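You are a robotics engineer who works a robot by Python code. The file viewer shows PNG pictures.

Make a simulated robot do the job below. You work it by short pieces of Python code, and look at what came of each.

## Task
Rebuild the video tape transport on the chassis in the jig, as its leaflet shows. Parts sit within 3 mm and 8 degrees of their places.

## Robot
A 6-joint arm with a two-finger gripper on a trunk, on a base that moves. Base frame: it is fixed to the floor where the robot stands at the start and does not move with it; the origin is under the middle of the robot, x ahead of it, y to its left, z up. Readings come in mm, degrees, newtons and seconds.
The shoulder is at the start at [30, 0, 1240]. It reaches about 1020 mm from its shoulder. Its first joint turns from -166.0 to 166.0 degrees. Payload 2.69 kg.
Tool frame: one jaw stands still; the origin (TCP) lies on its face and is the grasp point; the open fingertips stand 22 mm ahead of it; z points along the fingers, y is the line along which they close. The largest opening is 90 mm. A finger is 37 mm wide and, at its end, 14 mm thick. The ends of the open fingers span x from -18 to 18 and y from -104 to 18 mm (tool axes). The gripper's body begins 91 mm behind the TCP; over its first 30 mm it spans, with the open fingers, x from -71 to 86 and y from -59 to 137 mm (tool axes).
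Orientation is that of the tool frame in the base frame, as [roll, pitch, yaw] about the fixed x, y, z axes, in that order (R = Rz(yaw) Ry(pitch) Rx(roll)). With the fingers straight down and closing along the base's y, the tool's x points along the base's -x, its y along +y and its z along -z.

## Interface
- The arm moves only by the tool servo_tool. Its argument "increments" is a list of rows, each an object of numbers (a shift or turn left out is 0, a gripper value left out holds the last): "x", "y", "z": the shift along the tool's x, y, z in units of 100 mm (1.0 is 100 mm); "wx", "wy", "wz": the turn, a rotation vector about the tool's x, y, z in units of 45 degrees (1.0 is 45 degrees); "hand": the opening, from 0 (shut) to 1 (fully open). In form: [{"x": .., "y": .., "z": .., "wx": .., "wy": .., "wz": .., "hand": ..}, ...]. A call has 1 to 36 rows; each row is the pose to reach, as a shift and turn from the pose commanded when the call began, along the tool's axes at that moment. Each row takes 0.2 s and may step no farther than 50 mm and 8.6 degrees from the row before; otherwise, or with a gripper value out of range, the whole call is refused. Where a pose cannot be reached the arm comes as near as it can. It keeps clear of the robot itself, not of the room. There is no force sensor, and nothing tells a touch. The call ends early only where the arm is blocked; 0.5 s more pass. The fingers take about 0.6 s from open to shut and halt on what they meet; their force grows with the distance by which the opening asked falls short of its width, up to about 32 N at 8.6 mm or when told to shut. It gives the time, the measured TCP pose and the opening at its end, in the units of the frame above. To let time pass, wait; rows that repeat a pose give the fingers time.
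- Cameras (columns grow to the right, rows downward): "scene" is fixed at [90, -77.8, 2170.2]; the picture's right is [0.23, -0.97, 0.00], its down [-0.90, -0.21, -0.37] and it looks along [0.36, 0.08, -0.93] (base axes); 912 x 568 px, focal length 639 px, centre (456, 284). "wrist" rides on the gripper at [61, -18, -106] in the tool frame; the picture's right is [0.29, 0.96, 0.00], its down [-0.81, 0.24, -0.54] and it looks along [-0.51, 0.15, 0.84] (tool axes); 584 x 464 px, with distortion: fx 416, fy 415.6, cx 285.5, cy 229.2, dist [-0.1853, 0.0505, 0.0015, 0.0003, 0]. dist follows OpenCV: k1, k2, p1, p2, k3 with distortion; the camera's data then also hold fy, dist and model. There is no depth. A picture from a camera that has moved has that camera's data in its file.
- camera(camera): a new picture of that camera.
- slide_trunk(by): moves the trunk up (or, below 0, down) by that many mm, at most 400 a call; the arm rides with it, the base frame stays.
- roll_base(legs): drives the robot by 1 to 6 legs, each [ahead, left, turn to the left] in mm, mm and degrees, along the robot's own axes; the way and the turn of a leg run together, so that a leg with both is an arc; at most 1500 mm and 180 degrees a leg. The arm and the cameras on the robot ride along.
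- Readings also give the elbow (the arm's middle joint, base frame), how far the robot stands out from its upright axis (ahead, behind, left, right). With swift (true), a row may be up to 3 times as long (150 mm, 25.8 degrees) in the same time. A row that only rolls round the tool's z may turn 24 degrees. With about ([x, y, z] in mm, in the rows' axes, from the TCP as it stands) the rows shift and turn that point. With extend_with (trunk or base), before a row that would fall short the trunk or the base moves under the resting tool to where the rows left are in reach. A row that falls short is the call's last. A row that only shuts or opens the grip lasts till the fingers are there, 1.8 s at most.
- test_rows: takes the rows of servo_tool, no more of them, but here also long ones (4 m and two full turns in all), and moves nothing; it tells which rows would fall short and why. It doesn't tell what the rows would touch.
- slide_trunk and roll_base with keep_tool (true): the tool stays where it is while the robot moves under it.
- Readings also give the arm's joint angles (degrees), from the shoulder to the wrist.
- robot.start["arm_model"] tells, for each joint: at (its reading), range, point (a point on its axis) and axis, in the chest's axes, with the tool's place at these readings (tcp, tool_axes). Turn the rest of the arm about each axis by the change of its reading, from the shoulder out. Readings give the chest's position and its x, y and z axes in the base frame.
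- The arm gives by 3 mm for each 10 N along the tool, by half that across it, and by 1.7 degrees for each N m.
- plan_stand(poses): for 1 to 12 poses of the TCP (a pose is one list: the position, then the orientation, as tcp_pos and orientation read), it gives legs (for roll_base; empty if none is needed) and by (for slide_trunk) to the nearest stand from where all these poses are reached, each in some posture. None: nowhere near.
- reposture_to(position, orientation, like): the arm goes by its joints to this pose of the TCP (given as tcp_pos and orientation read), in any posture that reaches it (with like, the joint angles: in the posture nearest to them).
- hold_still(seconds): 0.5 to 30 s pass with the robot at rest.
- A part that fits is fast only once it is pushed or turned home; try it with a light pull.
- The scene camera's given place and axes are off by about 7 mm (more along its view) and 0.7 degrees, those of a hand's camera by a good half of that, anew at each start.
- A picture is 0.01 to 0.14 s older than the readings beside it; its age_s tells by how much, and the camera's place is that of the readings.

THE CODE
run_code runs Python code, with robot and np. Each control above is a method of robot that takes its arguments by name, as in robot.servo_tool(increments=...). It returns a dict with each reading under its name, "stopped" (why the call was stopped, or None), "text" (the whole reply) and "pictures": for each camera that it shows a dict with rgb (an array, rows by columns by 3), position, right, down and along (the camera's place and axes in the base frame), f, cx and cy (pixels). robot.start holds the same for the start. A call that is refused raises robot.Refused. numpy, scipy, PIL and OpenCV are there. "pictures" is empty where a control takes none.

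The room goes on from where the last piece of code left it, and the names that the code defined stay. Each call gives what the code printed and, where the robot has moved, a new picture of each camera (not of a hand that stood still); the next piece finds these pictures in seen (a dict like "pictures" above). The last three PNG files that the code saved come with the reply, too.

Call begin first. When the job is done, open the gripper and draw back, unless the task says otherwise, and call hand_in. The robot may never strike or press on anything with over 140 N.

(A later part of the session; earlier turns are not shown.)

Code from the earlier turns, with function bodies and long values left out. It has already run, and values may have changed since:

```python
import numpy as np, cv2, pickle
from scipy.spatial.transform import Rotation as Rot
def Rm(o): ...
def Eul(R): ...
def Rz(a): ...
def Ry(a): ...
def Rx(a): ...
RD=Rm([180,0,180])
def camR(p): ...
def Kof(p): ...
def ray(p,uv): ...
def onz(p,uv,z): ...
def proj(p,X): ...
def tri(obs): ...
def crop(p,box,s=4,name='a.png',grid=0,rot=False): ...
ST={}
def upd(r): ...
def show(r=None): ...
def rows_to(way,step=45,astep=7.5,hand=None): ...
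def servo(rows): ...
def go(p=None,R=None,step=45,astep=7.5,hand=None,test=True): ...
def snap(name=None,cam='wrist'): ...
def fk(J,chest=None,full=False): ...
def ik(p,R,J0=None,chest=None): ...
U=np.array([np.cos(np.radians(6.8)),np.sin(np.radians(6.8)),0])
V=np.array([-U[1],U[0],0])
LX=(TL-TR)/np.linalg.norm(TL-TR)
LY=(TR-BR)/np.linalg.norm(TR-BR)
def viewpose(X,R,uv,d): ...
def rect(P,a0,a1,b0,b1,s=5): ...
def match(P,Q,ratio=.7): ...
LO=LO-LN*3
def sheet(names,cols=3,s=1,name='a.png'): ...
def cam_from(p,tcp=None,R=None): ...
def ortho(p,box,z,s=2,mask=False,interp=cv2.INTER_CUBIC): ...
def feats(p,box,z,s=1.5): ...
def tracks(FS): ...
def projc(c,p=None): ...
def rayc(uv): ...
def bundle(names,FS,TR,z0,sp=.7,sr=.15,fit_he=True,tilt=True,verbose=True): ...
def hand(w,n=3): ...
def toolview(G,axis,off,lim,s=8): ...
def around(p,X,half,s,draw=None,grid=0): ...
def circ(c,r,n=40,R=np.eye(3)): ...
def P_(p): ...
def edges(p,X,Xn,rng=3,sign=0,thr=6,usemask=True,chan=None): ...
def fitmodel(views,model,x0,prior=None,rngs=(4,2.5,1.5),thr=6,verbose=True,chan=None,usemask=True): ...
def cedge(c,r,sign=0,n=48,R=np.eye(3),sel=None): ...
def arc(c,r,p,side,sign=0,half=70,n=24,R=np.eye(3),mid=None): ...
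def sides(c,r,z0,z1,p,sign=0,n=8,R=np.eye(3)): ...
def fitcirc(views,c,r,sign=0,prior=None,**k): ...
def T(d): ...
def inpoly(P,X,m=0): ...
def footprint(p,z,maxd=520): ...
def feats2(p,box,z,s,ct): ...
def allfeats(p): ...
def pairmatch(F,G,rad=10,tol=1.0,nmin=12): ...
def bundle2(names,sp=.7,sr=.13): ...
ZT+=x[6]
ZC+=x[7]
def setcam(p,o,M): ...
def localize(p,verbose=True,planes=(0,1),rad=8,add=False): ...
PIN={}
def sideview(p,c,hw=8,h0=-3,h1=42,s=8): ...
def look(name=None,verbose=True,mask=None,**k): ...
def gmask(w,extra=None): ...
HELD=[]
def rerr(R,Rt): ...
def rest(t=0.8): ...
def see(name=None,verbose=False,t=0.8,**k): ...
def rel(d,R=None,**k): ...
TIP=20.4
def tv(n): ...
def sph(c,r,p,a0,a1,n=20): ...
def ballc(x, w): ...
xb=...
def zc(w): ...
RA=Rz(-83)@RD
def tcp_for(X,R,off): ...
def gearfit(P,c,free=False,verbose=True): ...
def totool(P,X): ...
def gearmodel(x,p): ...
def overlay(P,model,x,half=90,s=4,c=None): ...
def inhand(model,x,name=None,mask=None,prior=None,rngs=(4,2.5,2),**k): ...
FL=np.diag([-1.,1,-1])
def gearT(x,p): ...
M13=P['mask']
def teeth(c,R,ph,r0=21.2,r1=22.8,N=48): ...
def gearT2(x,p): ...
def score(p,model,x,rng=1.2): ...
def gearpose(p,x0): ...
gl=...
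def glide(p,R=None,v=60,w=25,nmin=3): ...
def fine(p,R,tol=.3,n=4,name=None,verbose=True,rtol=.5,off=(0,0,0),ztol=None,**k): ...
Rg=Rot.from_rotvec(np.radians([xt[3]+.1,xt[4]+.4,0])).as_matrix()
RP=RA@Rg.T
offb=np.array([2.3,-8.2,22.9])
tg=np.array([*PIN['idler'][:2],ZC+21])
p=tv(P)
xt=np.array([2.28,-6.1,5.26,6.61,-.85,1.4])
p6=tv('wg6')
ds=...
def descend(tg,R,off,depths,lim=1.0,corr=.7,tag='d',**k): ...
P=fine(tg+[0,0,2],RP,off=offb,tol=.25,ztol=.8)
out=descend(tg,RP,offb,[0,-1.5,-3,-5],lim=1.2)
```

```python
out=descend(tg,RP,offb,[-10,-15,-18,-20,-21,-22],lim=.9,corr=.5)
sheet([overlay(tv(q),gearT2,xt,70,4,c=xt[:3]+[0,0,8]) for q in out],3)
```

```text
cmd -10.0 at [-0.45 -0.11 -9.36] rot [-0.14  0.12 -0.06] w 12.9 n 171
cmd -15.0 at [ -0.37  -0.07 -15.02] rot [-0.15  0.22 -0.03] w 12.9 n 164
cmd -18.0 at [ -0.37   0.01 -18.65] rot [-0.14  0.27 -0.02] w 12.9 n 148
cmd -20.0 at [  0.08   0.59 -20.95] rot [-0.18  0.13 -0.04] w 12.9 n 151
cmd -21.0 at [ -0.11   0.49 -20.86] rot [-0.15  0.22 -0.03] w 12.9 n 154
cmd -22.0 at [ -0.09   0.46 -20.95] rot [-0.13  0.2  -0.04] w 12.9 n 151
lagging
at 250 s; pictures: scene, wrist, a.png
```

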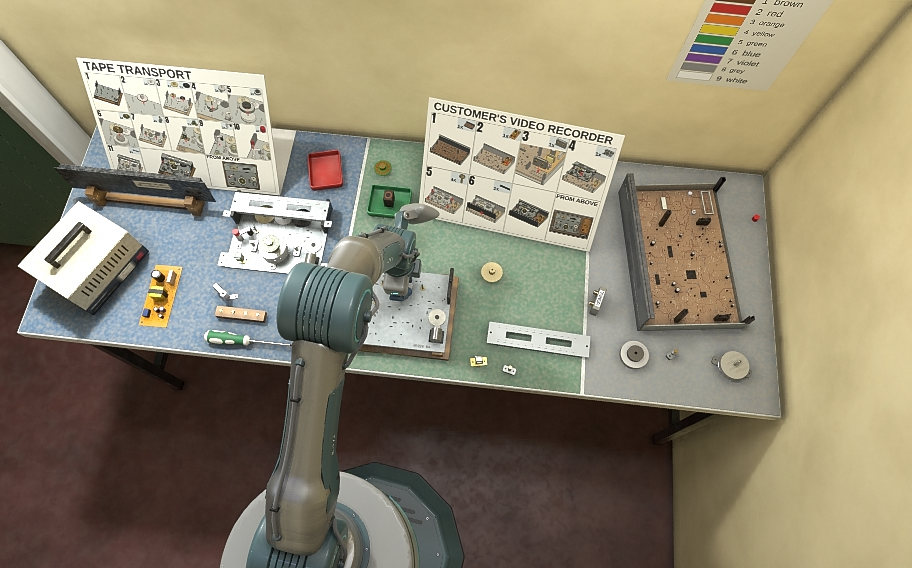

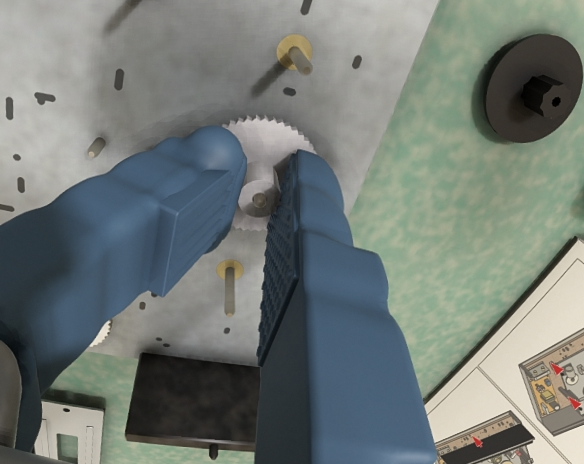

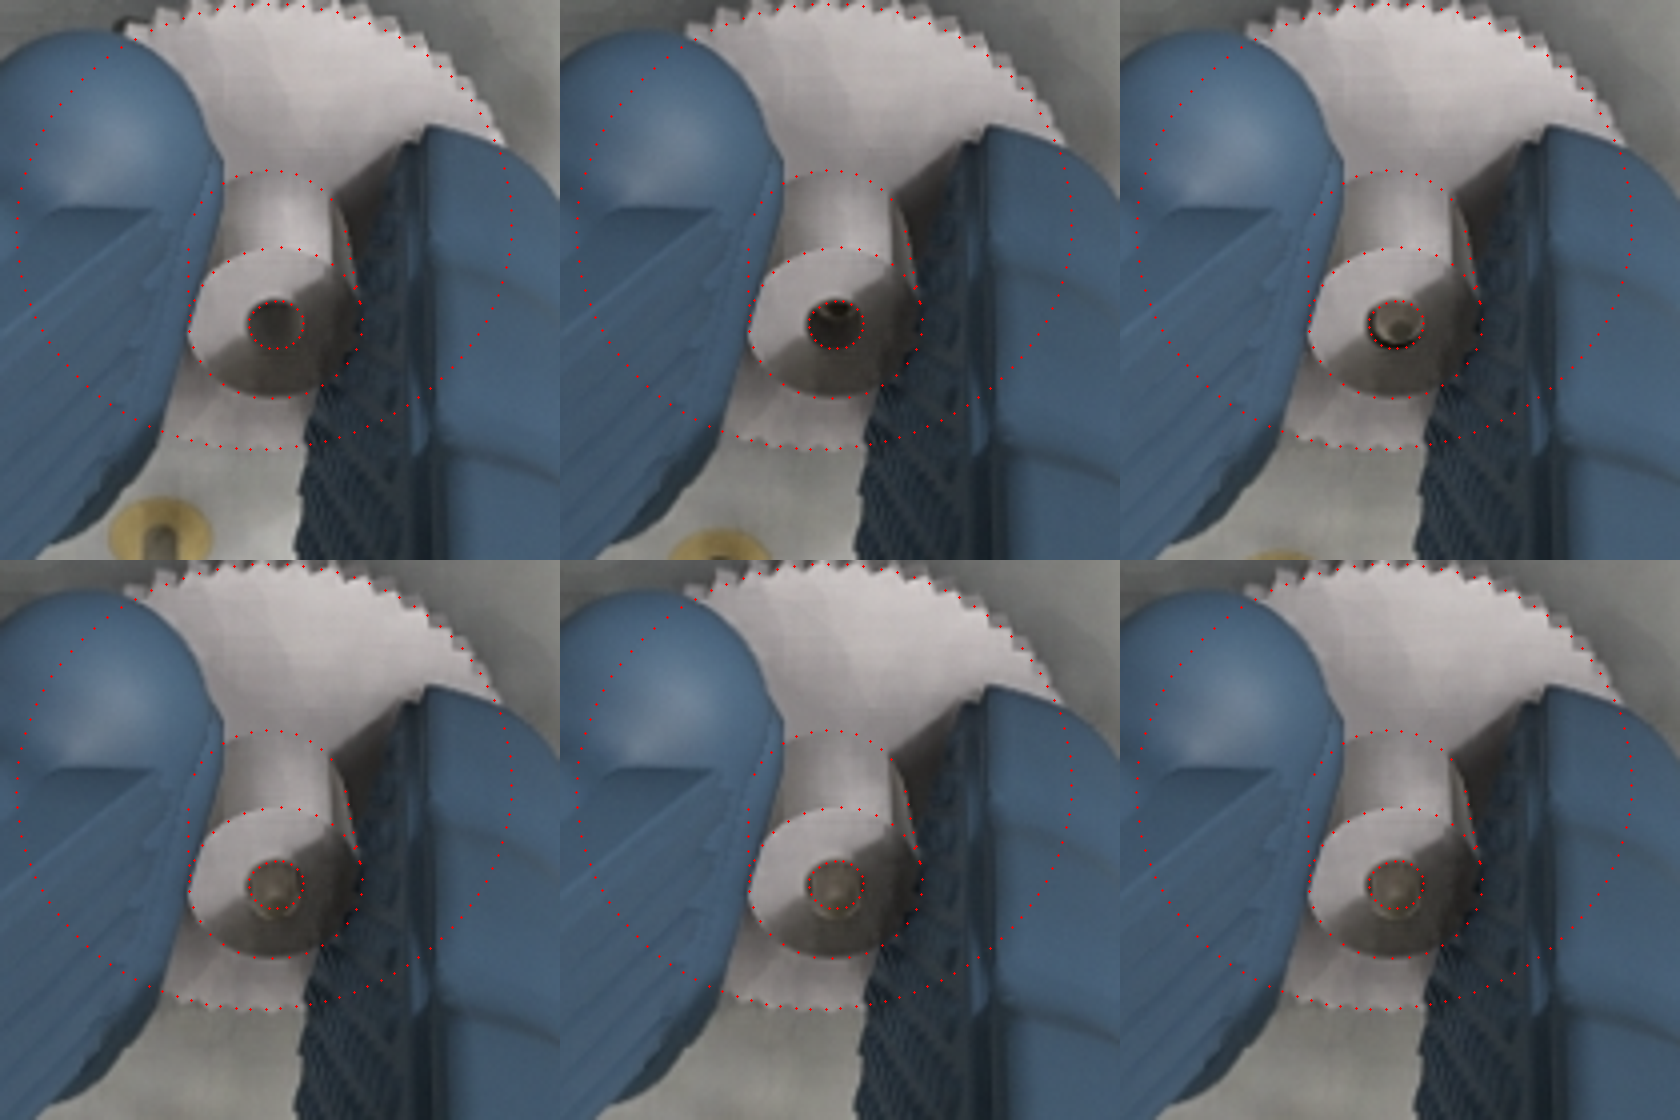

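```python
def at(P,off,tg): return P['tv']+P['Rv']@off-tg
glide(ST['p']+[0,0,-3],v=10); P1=see(); print(at(P1,offb,tg))
glide(ST['p']+[0,0,6],v=10); P2=see(); print(at(P2,offb,tg),ST['w'])
sheet([overlay(tv(q),gearT2,xt,70,5,c=xt[:3]+[0,0,8]) for q in (P1,P2)],2)
```

```text
[ -0.1    0.39 -21.21]
[ -0.42  -0.12 -18.47] 12.9
at 253 s; pictures: scene, wrist, a.png
```

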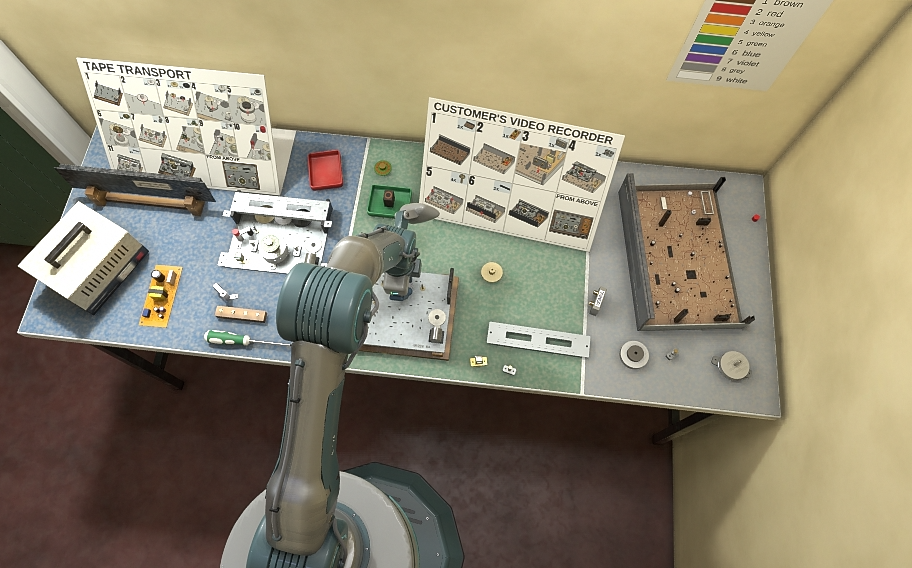

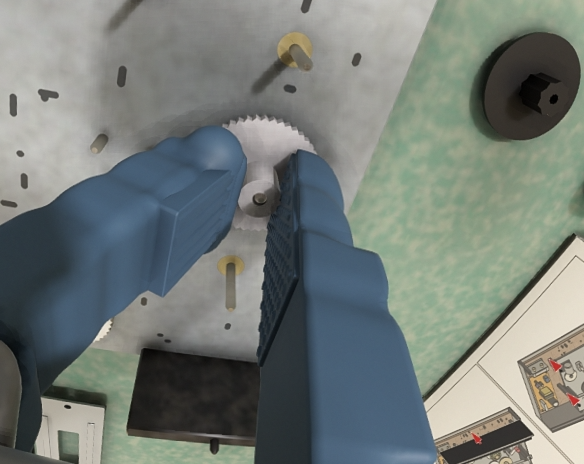

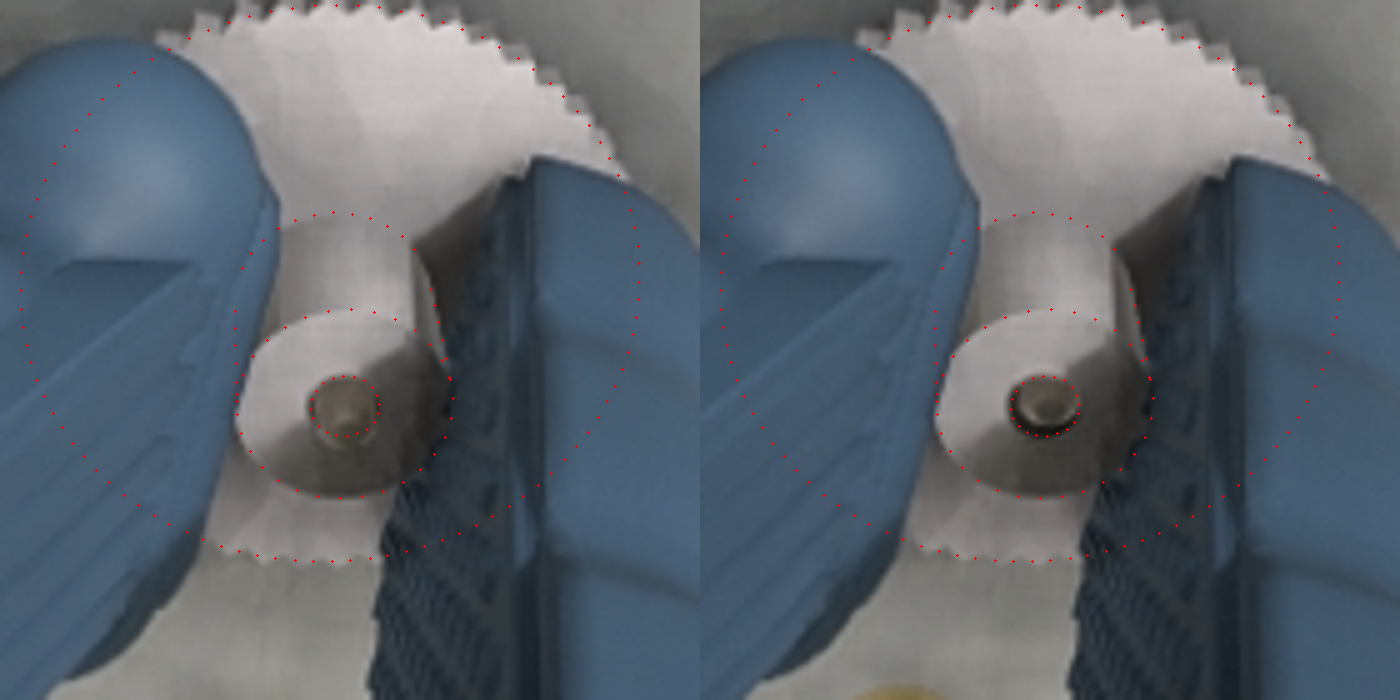

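```python
glide(ST['p']+[0.3,0,-3],v=10); P=see(); print(at(P,offb,tg))
hand(22); HELD[:]=[]; glide(ST['p']+ST['R']@[0,1.5,-3],v=10); glide(ST['p']+[0,0,70],RA,v=60); P=see('wg8')
xx=fitmodel([P],gearmodel,[tg[0],tg[1],ZC+18,0,0],[3,3,3,3,3],rngs=(3,2,1.5)); print(xx[2]-ZC)
hand(40)
# black reel, from three sides
CB=np.array([684,235,795.])
for i,(yaw,uv,dd) in enumerate([(-83,(200,110),215),(-30,(200,110),215),(20,(200,130),215)]):
    R=Rz(yaw)@RD; q=viewpose(CB,R,uv,dd); q[2]=max(q[2],915); print(q); glide(q,R,v=100,w=50); see('bk%d'%i,True,add=True)
sheet([around('bk%d'%i,CB,60,5,grid=20) for i in range(3)])
```

```text
[  0.54  -0.14 -20.97]
fit [582.49 167.35 835.48  -0.71  -0.17] sd [0.06 0.12 0.4  0.27 0.3 ] n 154 med 0.41
17.80930030990055
[724.25 242.55 915.  ]
loc [722.81 242.03 915.7 ] dev [-0.89 -0.57 -0.1   0.03  0.07 -0.07] sd [0.14 0.07 0.12] [202, 0] e 0.15
[702.19 271.69 915.  ]
Traceback (most recent call last):
  File "code48", line 9, in <module>
    R=Rz(yaw)@RD; q=viewpose(CB,R,uv,dd); q[2]=max(q[2],915); print(q); glide(q,R,v=100,w=50); see('bk%d'%i,True,add=True)
                                                                        ~~~~~^^^^^^^^^^^^^^^^
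Refused: row 2 steps farther than a row can; nothing moved
at 263 s; pictures: scene, wrist
```

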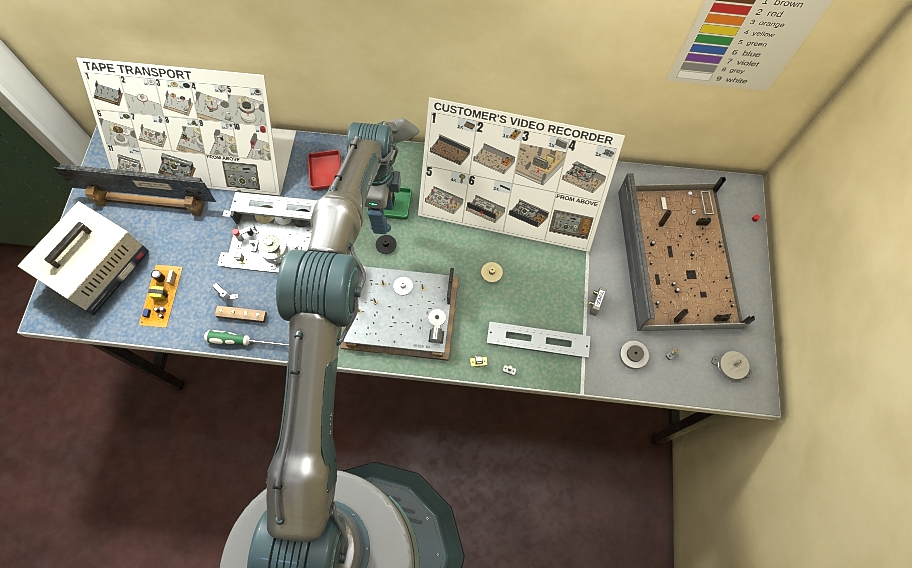

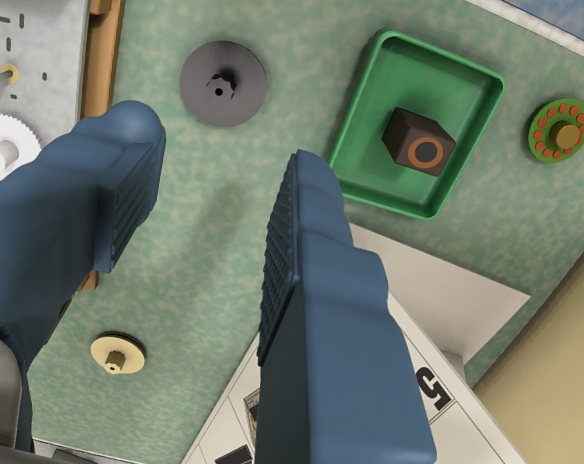

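```python
col=r'''
def gripper_pts(w=None):
    w=ST['w'] if w is None else w; P=[]
    for x in (-16,16):
        for z in (TIP,-20,-60): P+= [[x,0,z],[x,18,z-5]]
    for x in (-23,23): P+=[[x,-w-9,zc(w)+9],[x,-w-27,zc(w)],[x,-70 if w<45 else -w-27,-70]]
    for x in (-71,86):
        for y in (-30,25):
            for z in (-91,-135): P.append([x,y,z])
    for x in (-35,35): P+=[[x,-70,-88],[x,-70,-150]]
    for x in (-35,35):
        for y in (75,145):
            for z in (-88,-135,-185): P.append([x,y,z])
    return np.array(P,float)
def leafdist(X,o,ax,ay,W=420,H=300):
    n=np.cross(ay,ax); L=np.c_[(X-o)@ax,(X-o)@ay,(X-o)@n]
    d=np.c_[np.maximum(0,np.maximum(-L[:,0],L[:,0]-W)),np.maximum(0,L[:,1]-H),np.maximum(0,L[:,2])]
    return np.linalg.norm(d,axis=1)
L2O=np.array([778,-240,783.]); L2X=np.array([0,1.,0]); L2Y=np.array([.5,0,.866])
def clear(p,R,w=None):
    X=p+gripper_pts(w)@R.T
    back=(np.array([1086,-635,0])-X)@U; right=(X-np.array([482,-701.5,0]))@V
    return dict(leaf1=leafdist(X,LO,LX,LY).min().round(),leaf2=leafdist(X,L2O,L2X,L2Y).min().round(),back=back.min().round(),right=right.min().round())
_glide=glide
def glide(p,R=None,v=60,w=25,nmin=3,margin=15):
    R=ST['R'] if R is None else R; p=np.array(p,float); rv=Rot.from_matrix(ST['R'].T@R).as_rotvec(); p0,R0=ST['p'].copy(),ST['R'].copy()
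    for f in np.linspace(0,1,12)[1:]:
        c=clear(p0+(p-p0)*f,R0@Rot.from_rotvec(rv*f).as_matrix())
        if min(c.values())<margin: raise Exception('clearance %s at %.2f'%(c,f))
    v=min(v,150); w=min(w,26); k=int(np.ceil(max(np.linalg.norm(p-p0)/v,np.degrees(np.linalg.norm(rv))/w)/.2/36+1e-9))
    for i in range(1,k+1):
        r=_glide(p0+(p-p0)*i/k if k>1 else p,R0@Rot.from_rotvec(rv*i/k).as_matrix(),v,w,nmin)
    return r
'''
exec(col)
print(T({'bk0':(353,223),'j10':(524,222),'j8':(519,229)})); print(clear(ST['p'],ST['R']))
for i,(yaw,uv,dd) in list(enumerate([(-83,(200,110),215),(-30,(200,110),215),(20,(200,130),215)]))[1:]:
    R=Rz(yaw)@RD; q=viewpose(CB,R,uv,dd); q[2]=max(q[2],915); print(q,clear(q,R)); glide(q,R,v=100); see('bk%d'%i,True,add=True)
sheet([around('bk%d'%i,CB,60,5,grid=20) for i in range(3)]+[around(n,CB,60,5,grid=20) for n in ('j8','j10','j1')])
```

```text
[807.84 175.33 763.76] maxerr 4.8
[807.84 175.33 763.76]
{'leaf1': np.float64(243.0), 'leaf2': np.float64(54.0), 'back': np.float64(111.0), 'right': np.float64(838.0)}
[702.19 271.69 915.  ] {'leaf1': np.float64(171.0), 'leaf2': np.float64(133.0), 'back': np.float64(159.0), 'right': np.float64(863.0)}
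loc [703.23 271.47 914.83] dev [-0.67 -0.43  0.13 -0.06  0.03 -0.02] sd [0.09 0.13 0.14] [147, 0] e 0.28
[659.84 267.08 915.  ] {'leaf1': np.float64(239.0), 'leaf2': np.float64(130.0), 'back': np.float64(240.0), 'right': np.float64(865.0)}
loc [659.89 266.56 914.43] dev [-0.21  0.06 -0.37  0.04 -0.08 -0.02] sd [0.07 0.14 0.08] [182, 0] e 0.25
at 270 s; pictures: scene, wrist, a.png
```

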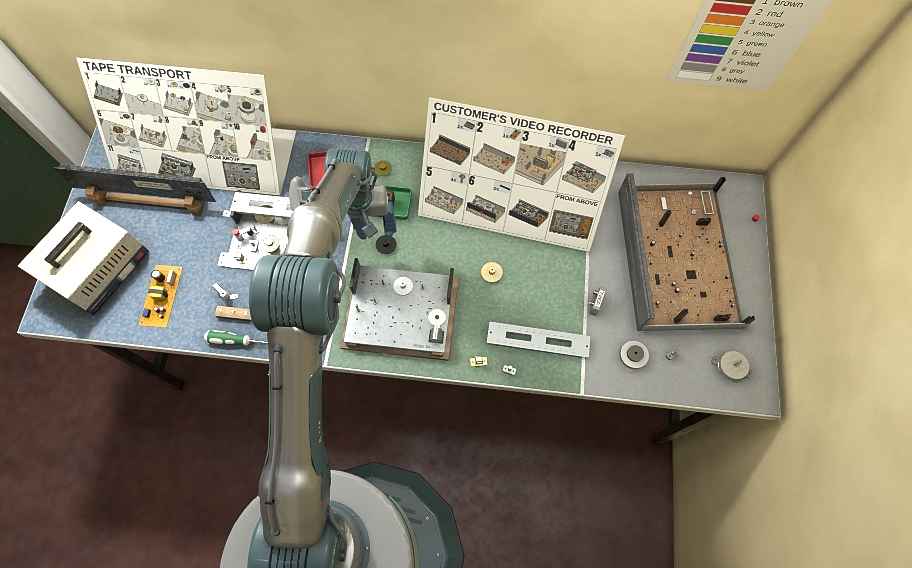

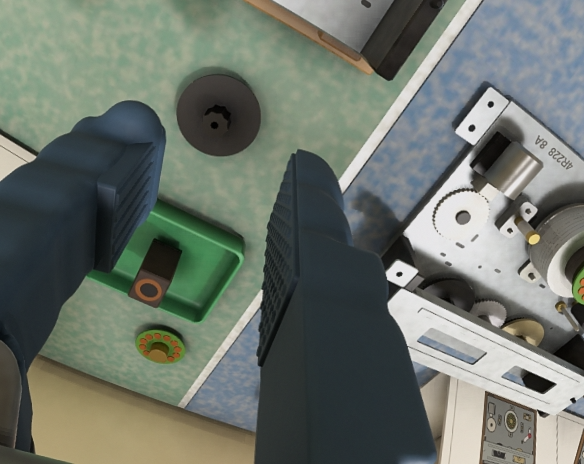

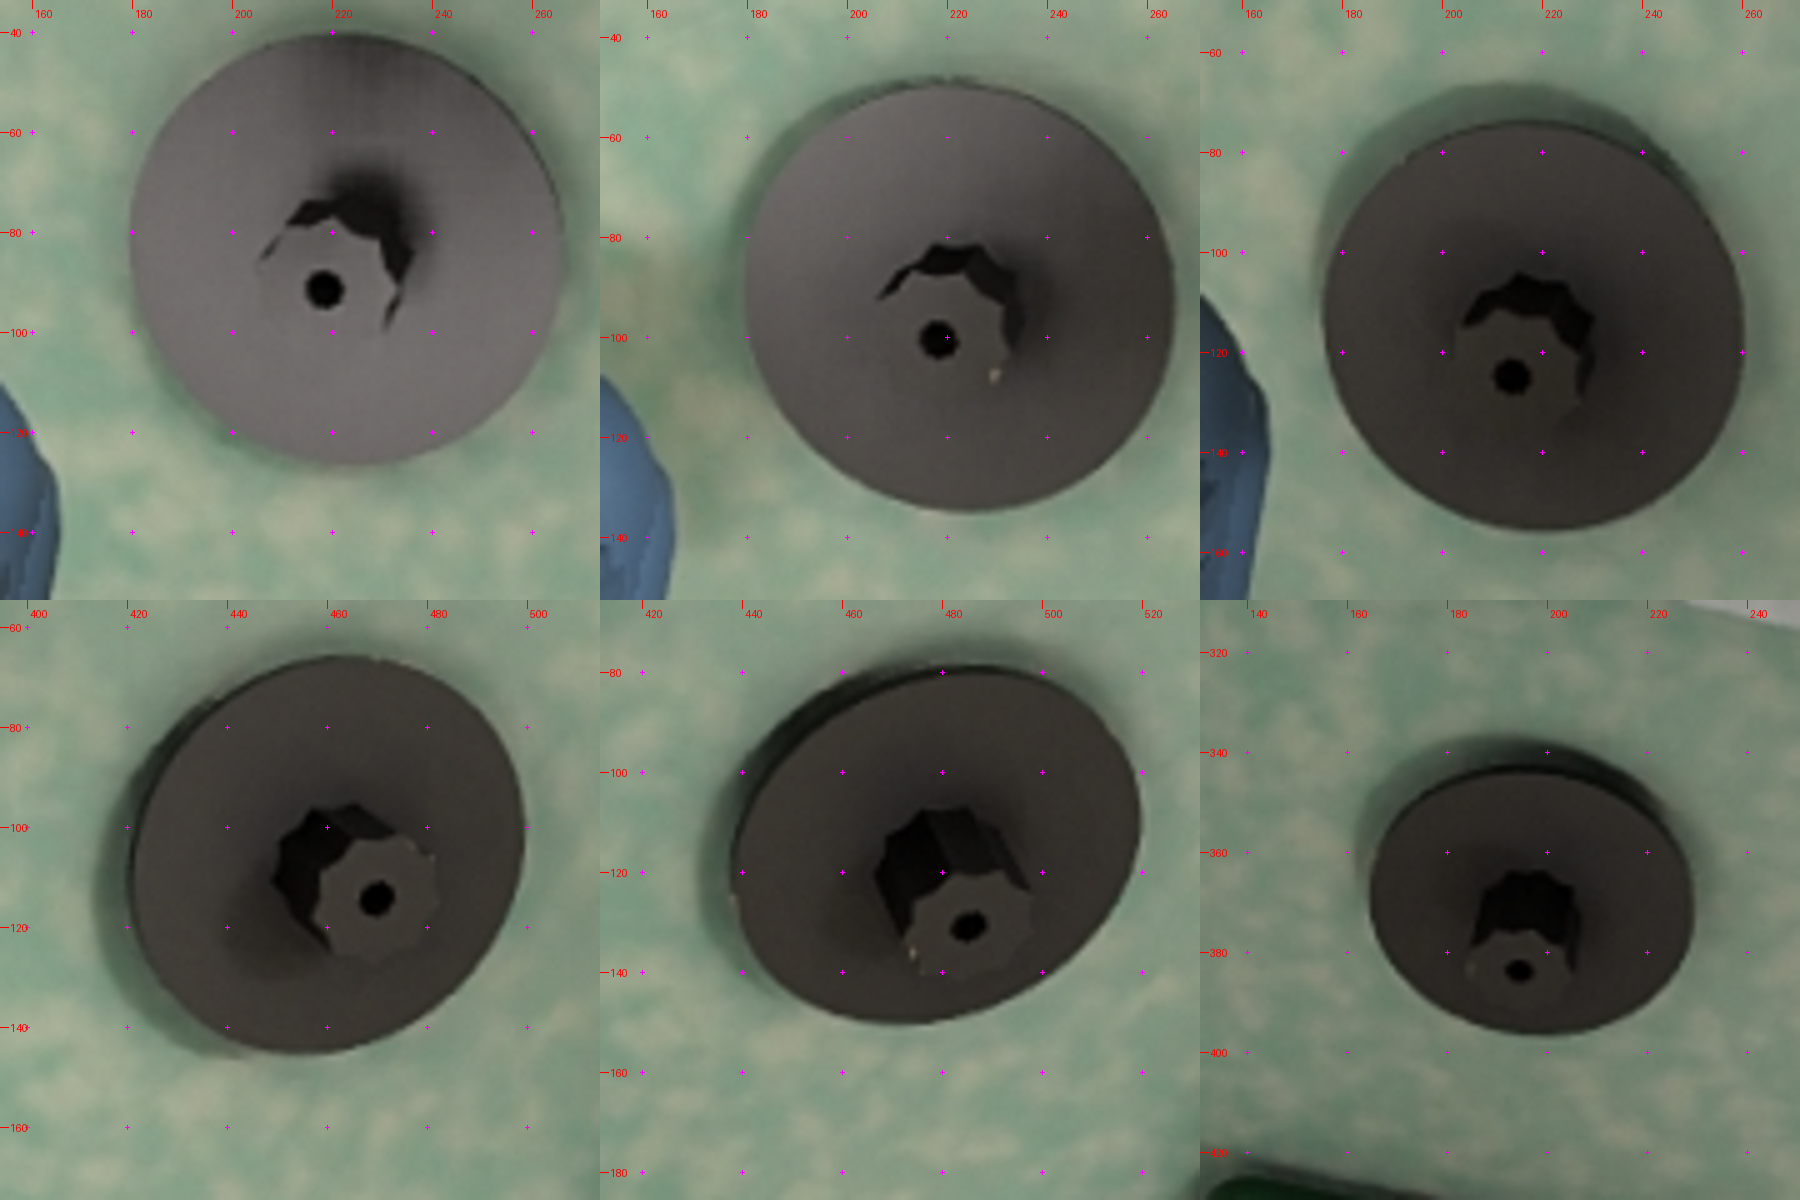

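```python
vs=['bk0','bk1','bk2','j8','j10','j1']
X=T(dict(zip(vs,[(218.4,91.5),(218.3,100.6),(214,124.7),(469.8,114.3),(485.2,130.7),(194.4,383.7)])))
hb=fitcirc(vs,X,2.2,1); db=fitmodel(vs,lambda x,p:[arc(x[:3],x[3],p,-1,1,85,40)],[hb[0],hb[1],ZT+8,25],[.1,.1,5,3]); print(hb[2]-ZT,db[2]-ZT)
db2=fitmodel(vs[3:],lambda x,p:[arc(x[:3],x[3],p,1,1,60,40)],[hb[0],hb[1],db[2]-2,db[3]],[.1,.1,5,.05]); print(db2[2]-ZT)
def gam(im,g=.5): return (255*(im/255.)**g).astype('uint8')
def orth_c(n,c,half,s): return ortho(P_(n),(c[0]-half,c[0]+half,c[1]-half,c[1]+half),c[2],s)
sheet([gam(orth_c(n,hb,15,16)) for n in vs])
```

```text
[686.71 240.31 805.49] maxerr 0.2
fit [686.71 240.33 805.61   2.05] sd [0.04 0.03 0.09 0.02] n 288 med 0.09
fit [686.72 240.32 790.97  24.98] sd [0.05 0.03 0.16 0.06] n 207 med 0.08
22.001721393282196 7.360492829971122
fit [686.64 240.27 788.6   25.  ] sd [0.08 0.05 0.19 0.04] n 95 med 0.09
4.983041946699245
at 270 s; pictures: a.png
```

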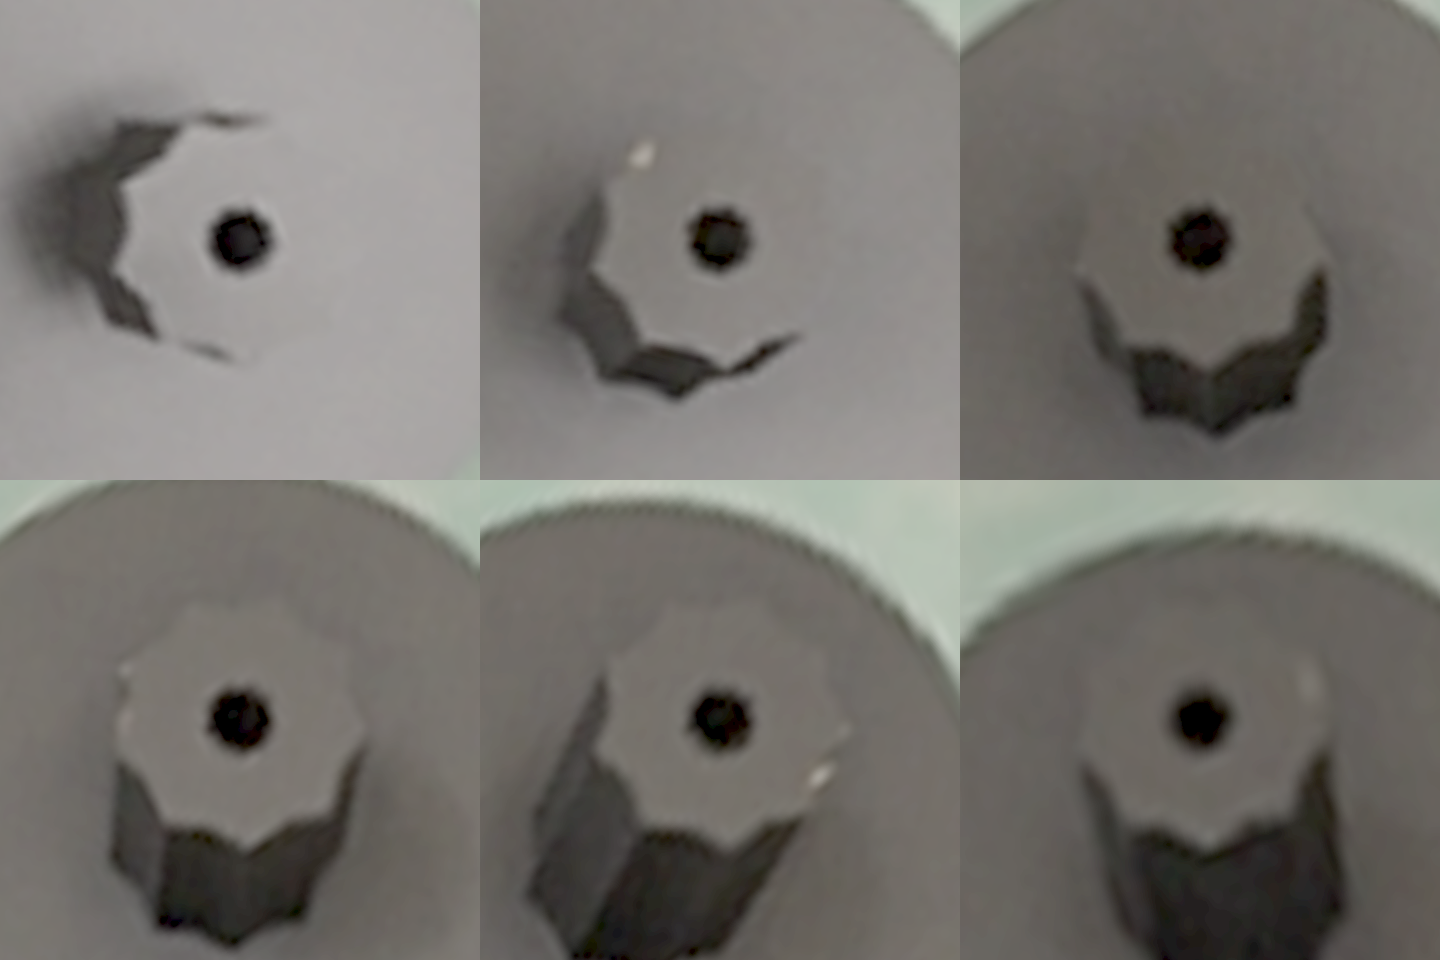

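```python
def tilted(yaw,th): return Rz(yaw)@RD@Rx(-th)
def hubgrasp(top,r,hh,yaw,th,gap=.3,clr=.3):
    """TCP pose with the face gap off the hub's top edge and the tip clr over the level hh under the top"""
    R=tilted(yaw,th); yh=R[:,1].copy(); yh[2]=0; yh/=np.linalg.norm(yh)
    edge=np.array(top[:3])+yh*(r+gap); l=(hh-clr)/np.cos(np.radians(th))
    return edge-R@np.array([0,0.3,TIP-l]),R
pB,RB=hubgrasp(hb,8.1,14.5,97,7); yh=Rz(97)@[0,1,0]
print(pB,(hb[:3]-pB)@RB,pB+RB@[0,-15.5-9,zc(15.5)]-hb[:3])
hand(28); glide([680,245,930],RB,v=100); glide(pB+yh*2+[0,0,22],RB); P=fine(pB+yh*2+[0,0,22],RB,tol=.8)
glide(pB+yh*1.5+[0,0,2],RB,v=20); P=fine(pB,RB,tol=.3,name='bk3')
def reelW(x,p):
    R=Rot.from_rotvec(np.radians([x[3],x[4],0])).as_matrix(); top=np.array(x[:3])
    return [cedge(top,2.1,0,24,R),arc(top-R[:,2]*14.5,25,p,-1,0,85,50,R),arc(top-R[:,2]*17,25,p,1,0,75,50,R)]
sheet([overlay(P,reelW,list(hb[:3])+[0,0],100,4)],1)
```

```text
[679.4  239.43 811.63] [-0.   -8.04  5.07] [16.29  2.   -1.46]
fine err [-0.13  0.16 -0.18] [-0.08 -0.04  0.08] n 28 sd [0.22 0.13 0.2 ] it 1
fine err [0.27 0.25 0.27] [-0.04  0.   -0.01] n 18 sd [0.15 0.12 0.26] it 4
at 287 s; pictures: scene, wrist, a.png
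```

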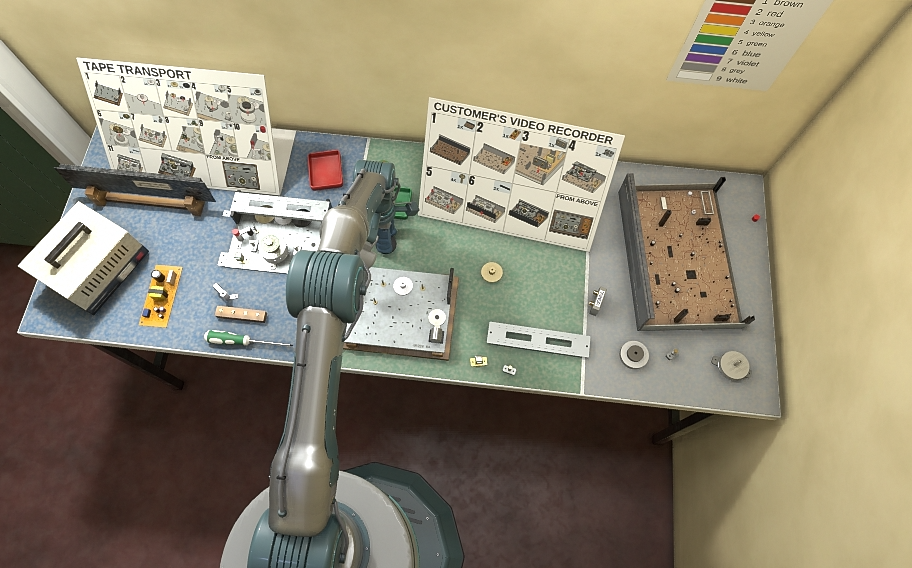

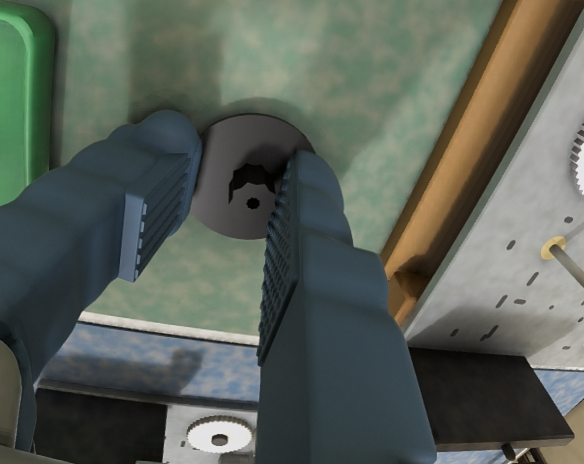

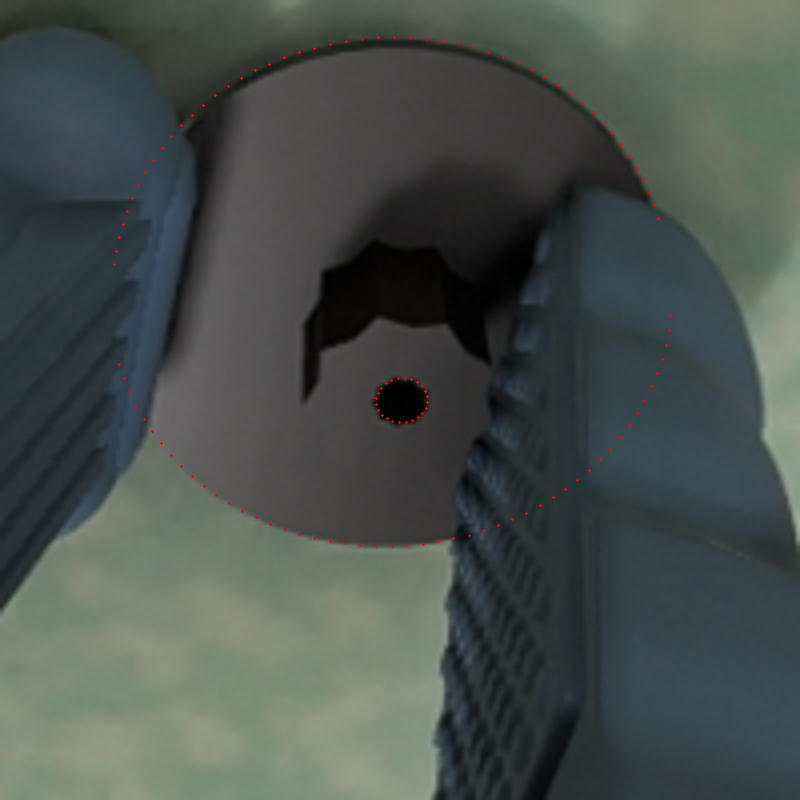

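```python
def reelT(x,p):
    R=Rot.from_rotvec(np.radians([x[3],x[4],0])).as_matrix()@FL; top=np.array(x[:3])
    return [cedge(top,2.1,0,24,R),arc(top-R[:,2]*14.5,25,p,-1,0,85,50,R),arc(top-R[:,2]*17,25,p,1,0,75,50,R)]
def fmask(w):
    """tight mask of both fingers"""
    m=np.full((464,584),255,np.uint8)
    cv2.fillPoly(m,[np.array([(291,147),(322,149),(346,180),(360,240),(386,250),(397,305),(425,380),(445,464),(250,464),(254,350),(260,245),(276,190)])],0)
    p=tv('gw0'); c=ballc(xb,max(w,1)); c2=c*[-1,1,1]
    pts=np.r_[proj(p,sph(c,xb[4]+1.3,p,0,360,40)[0]),proj(p,sph(c2,xb[4]+1.3,p,0,360,40)[0]),[[0,200],[0,420]]]
    cv2.fillConvexPoly(m,cv2.convexHull(pts.astype('int32')),0); return m
glide(ST['p']+[0,0,-.5],nmin=1); hand(19); hand(13.5,3); P=see('bk4'); print(ST['w'],P['tv']-pB)
p,xr=inhand(reelT,[0,-8,5,7,0],P,fmask(ST['w']),[3,3,3,3,3])
glide(ST['p']+[0,0,6],v=10); rest(1); p2,xr2=inhand(reelT,xr,'bk5',fmask(ST['w']),[3,3,3,3,3]); print(ST['w'])
sheet([overlay(p,reelT,xr,100,4),overlay(p2,reelT,xr2,100,4)],2)
```

```text
15.4 [ 0.12 -0.43 -0.21]
fit [-0.26 -7.5   4.83  7.87  0.28] sd [0.09 0.05 0.2  0.33 0.19] n 65 med 0.13
fit [-0.24 -7.5   4.79  8.02  0.26] sd [0.12 0.05 0.26 0.42 0.19] n 59 med 0.14
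15.4
at 292 s; pictures: scene, wrist, a.png
```

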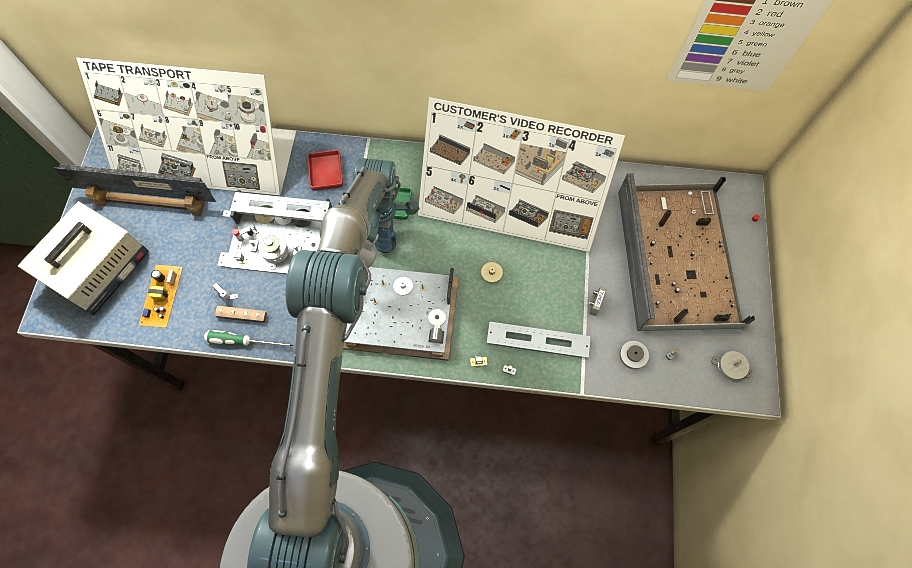

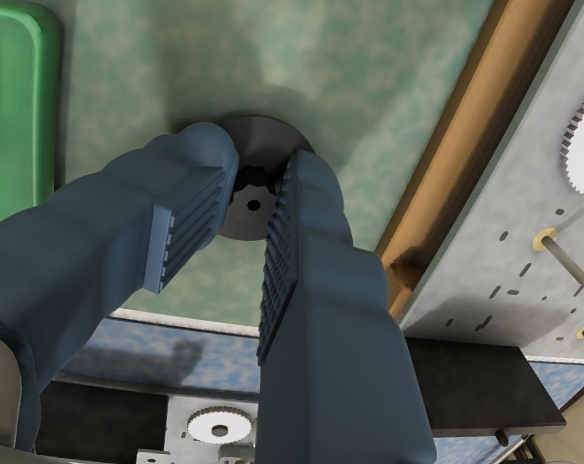

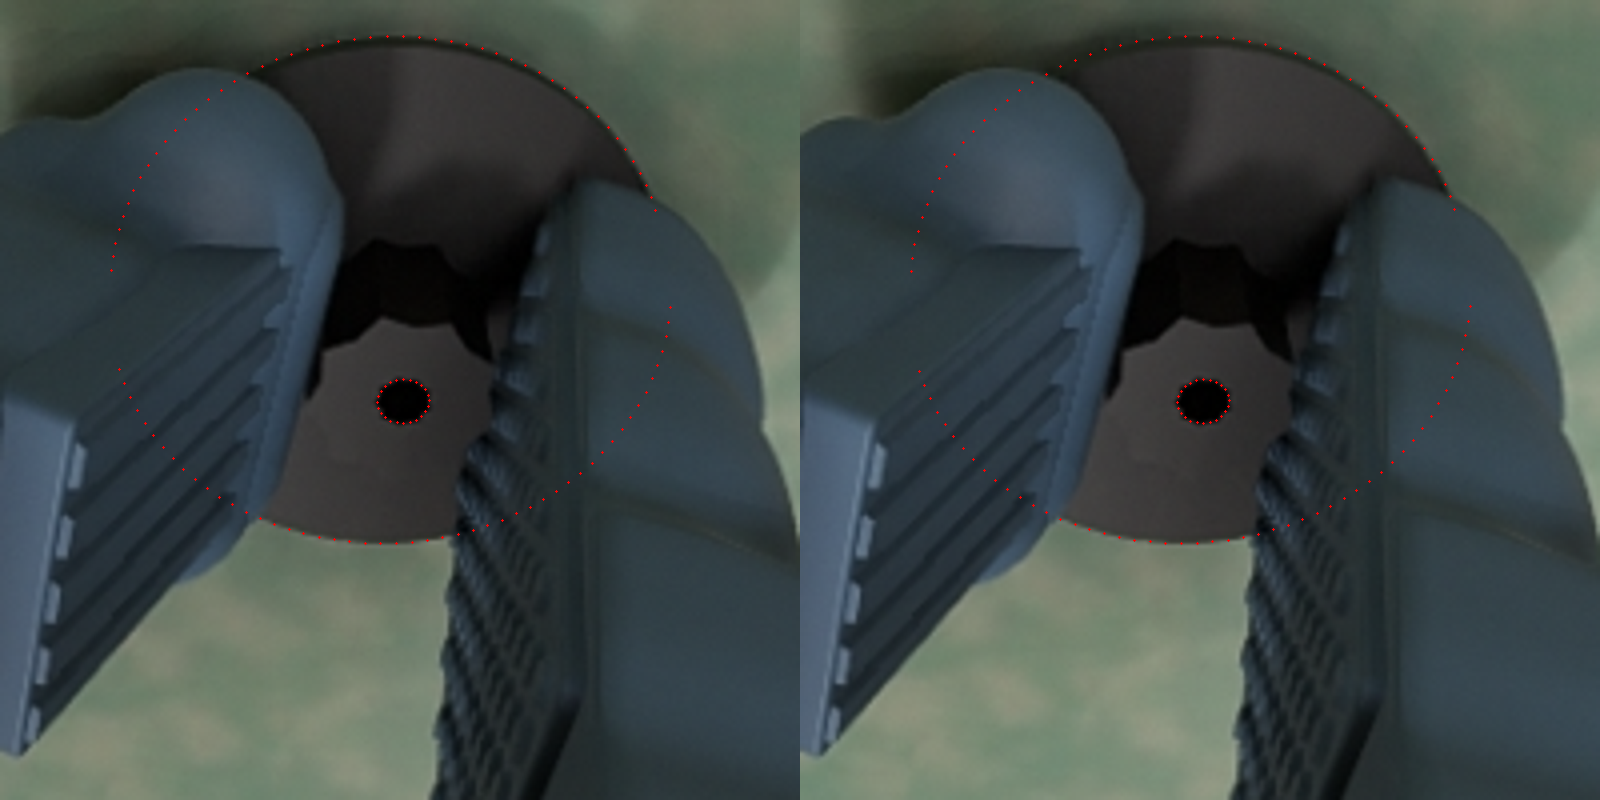

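```python
def placepose(x,yaw,L):
    Rg=Rot.from_rotvec(np.radians([x[3],x[4],0])).as_matrix(); return Rz(yaw)@RD@Rg.T,np.array(x[:3])+Rg[:,2]*L
RP,offb=placepose(xr2,97,22); HELD[:]=[np.r_[circ([0,-9,21],28),circ([0,-8,3],9)]]
look(verbose=False); glide(ST['p']+[0,0,115],RP,v=50)
tg=np.array([*PIN['reelR'][:2],ZC+26])
glide(tcp_for(tg+[0,0,60],RP,offb),RP,v=60); see(); glide(tcp_for(tg+[0,0,3],RP,offb),RP,v=35); P=fine(tg+[0,0,2],RP,off=offb,tol=.3,ztol=.8)
p,x3=inhand(reelT,xr2,P,fmask(ST['w']),[3,3,3,3,3])
assert np.abs(x3[:3]-xr2[:3]).max()<.8
out=descend(tg,RP,offb,[0,-1.5,-3,-6],lim=1.2)
sheet([overlay(tv(q),reelT,xr2,80,2.7,c=xr2[:3]+[0,0,8]) for q in out],4)
```

```text
fine err [ 0.69 -0.32  0.11] [ 0.16 -0.23  0.05] n 45 sd [0.09 0.06 0.08] it 4
fit [-0.33 -7.49  4.96  8.    0.19] sd [0.12 0.05 0.24 0.37 0.21] n 56 med 0.19
cmd 0.0 at [0.43 0.01 0.26] rot [ 0.13 -0.23  0.08] w 15.4 n 54
cmd -1.5 at [ 0.44 -0.45 -1.08] rot [ 0.08 -0.24  0.07] w 15.4 n 53
cmd -3.0 at [ 0.25  0.14 -2.34] rot [ 0.09 -0.22  0.09] w 15.4 n 45
cmd -6.0 at [ 0.15 -0.47 -5.37] rot [ 0.15 -0.21  0.06] w 15.4 n 44
at 314 s; pictures: scene, wrist, a.png
```

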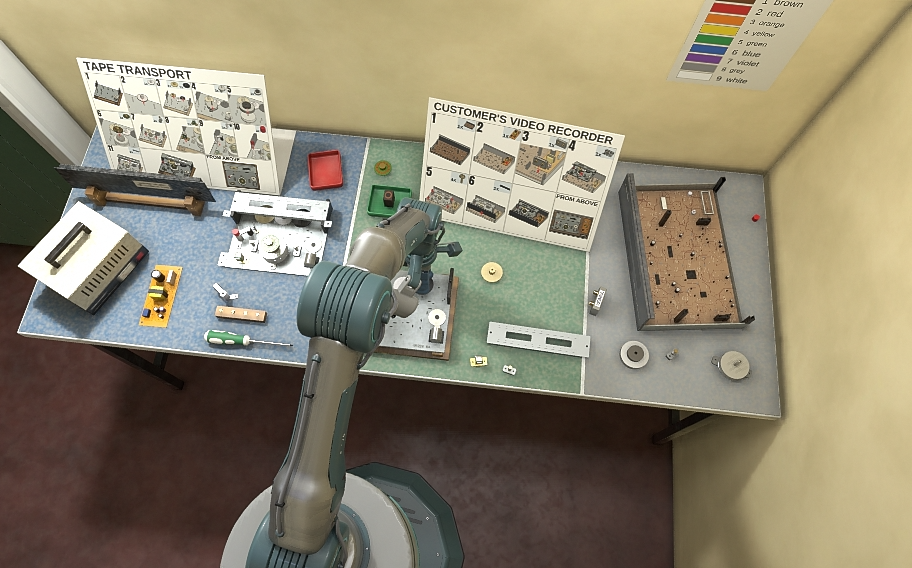

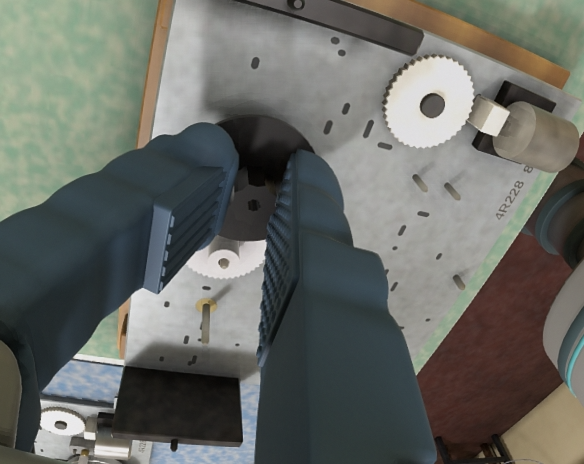

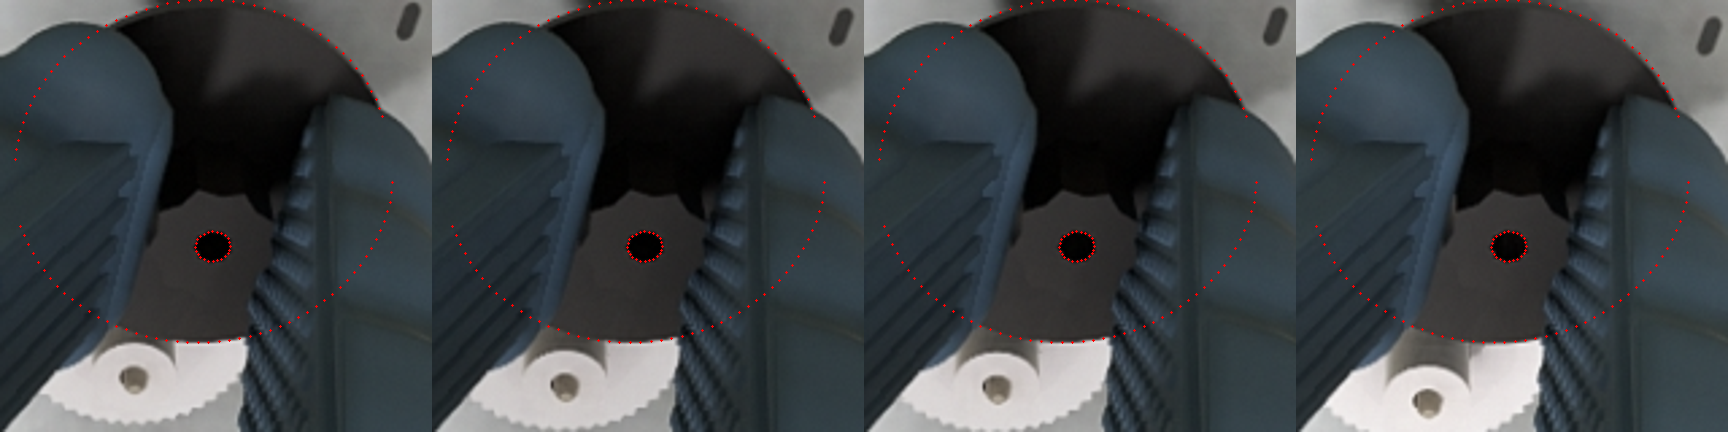

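```python
out=descend(tg,RP,offb,[-14,-20,-23,-25,-26.5,-28.5],lim=1.5,corr=.5)
sheet([overlay(tv(q),reelT,xr2,80,3.5,c=xr2[:3]+[0,0,8]) for q in out],3)
```

```text
cmd -14.0 at [ -0.05   0.12 -14.31] rot [ 0.12 -0.25  0.05] w 15.6 n 38
cmd -20.0 at [ -0.34  -0.12 -20.58] rot [ 0.19 -0.24  0.05] w 15.6 n 34
cmd -23.0 at [ -0.34   0.07 -23.2 ] rot [ 0.12 -0.25  0.07] w 15.6 n 35
cmd -25.0 at [ -0.41   0.12 -25.92] rot [ 0.17 -0.25  0.05] w 15.3 n 34
cmd -26.5 at [  0.5    0.02 -26.23] rot [ 0.09 -0.26  0.06] w 15.3 n 38
cmd -28.5 at [  0.41   0.11 -26.19] rot [ 0.05 -0.41  0.1 ] w 15.3 n 35
lagging
at 325 s; pictures: scene, wrist, a.png
```

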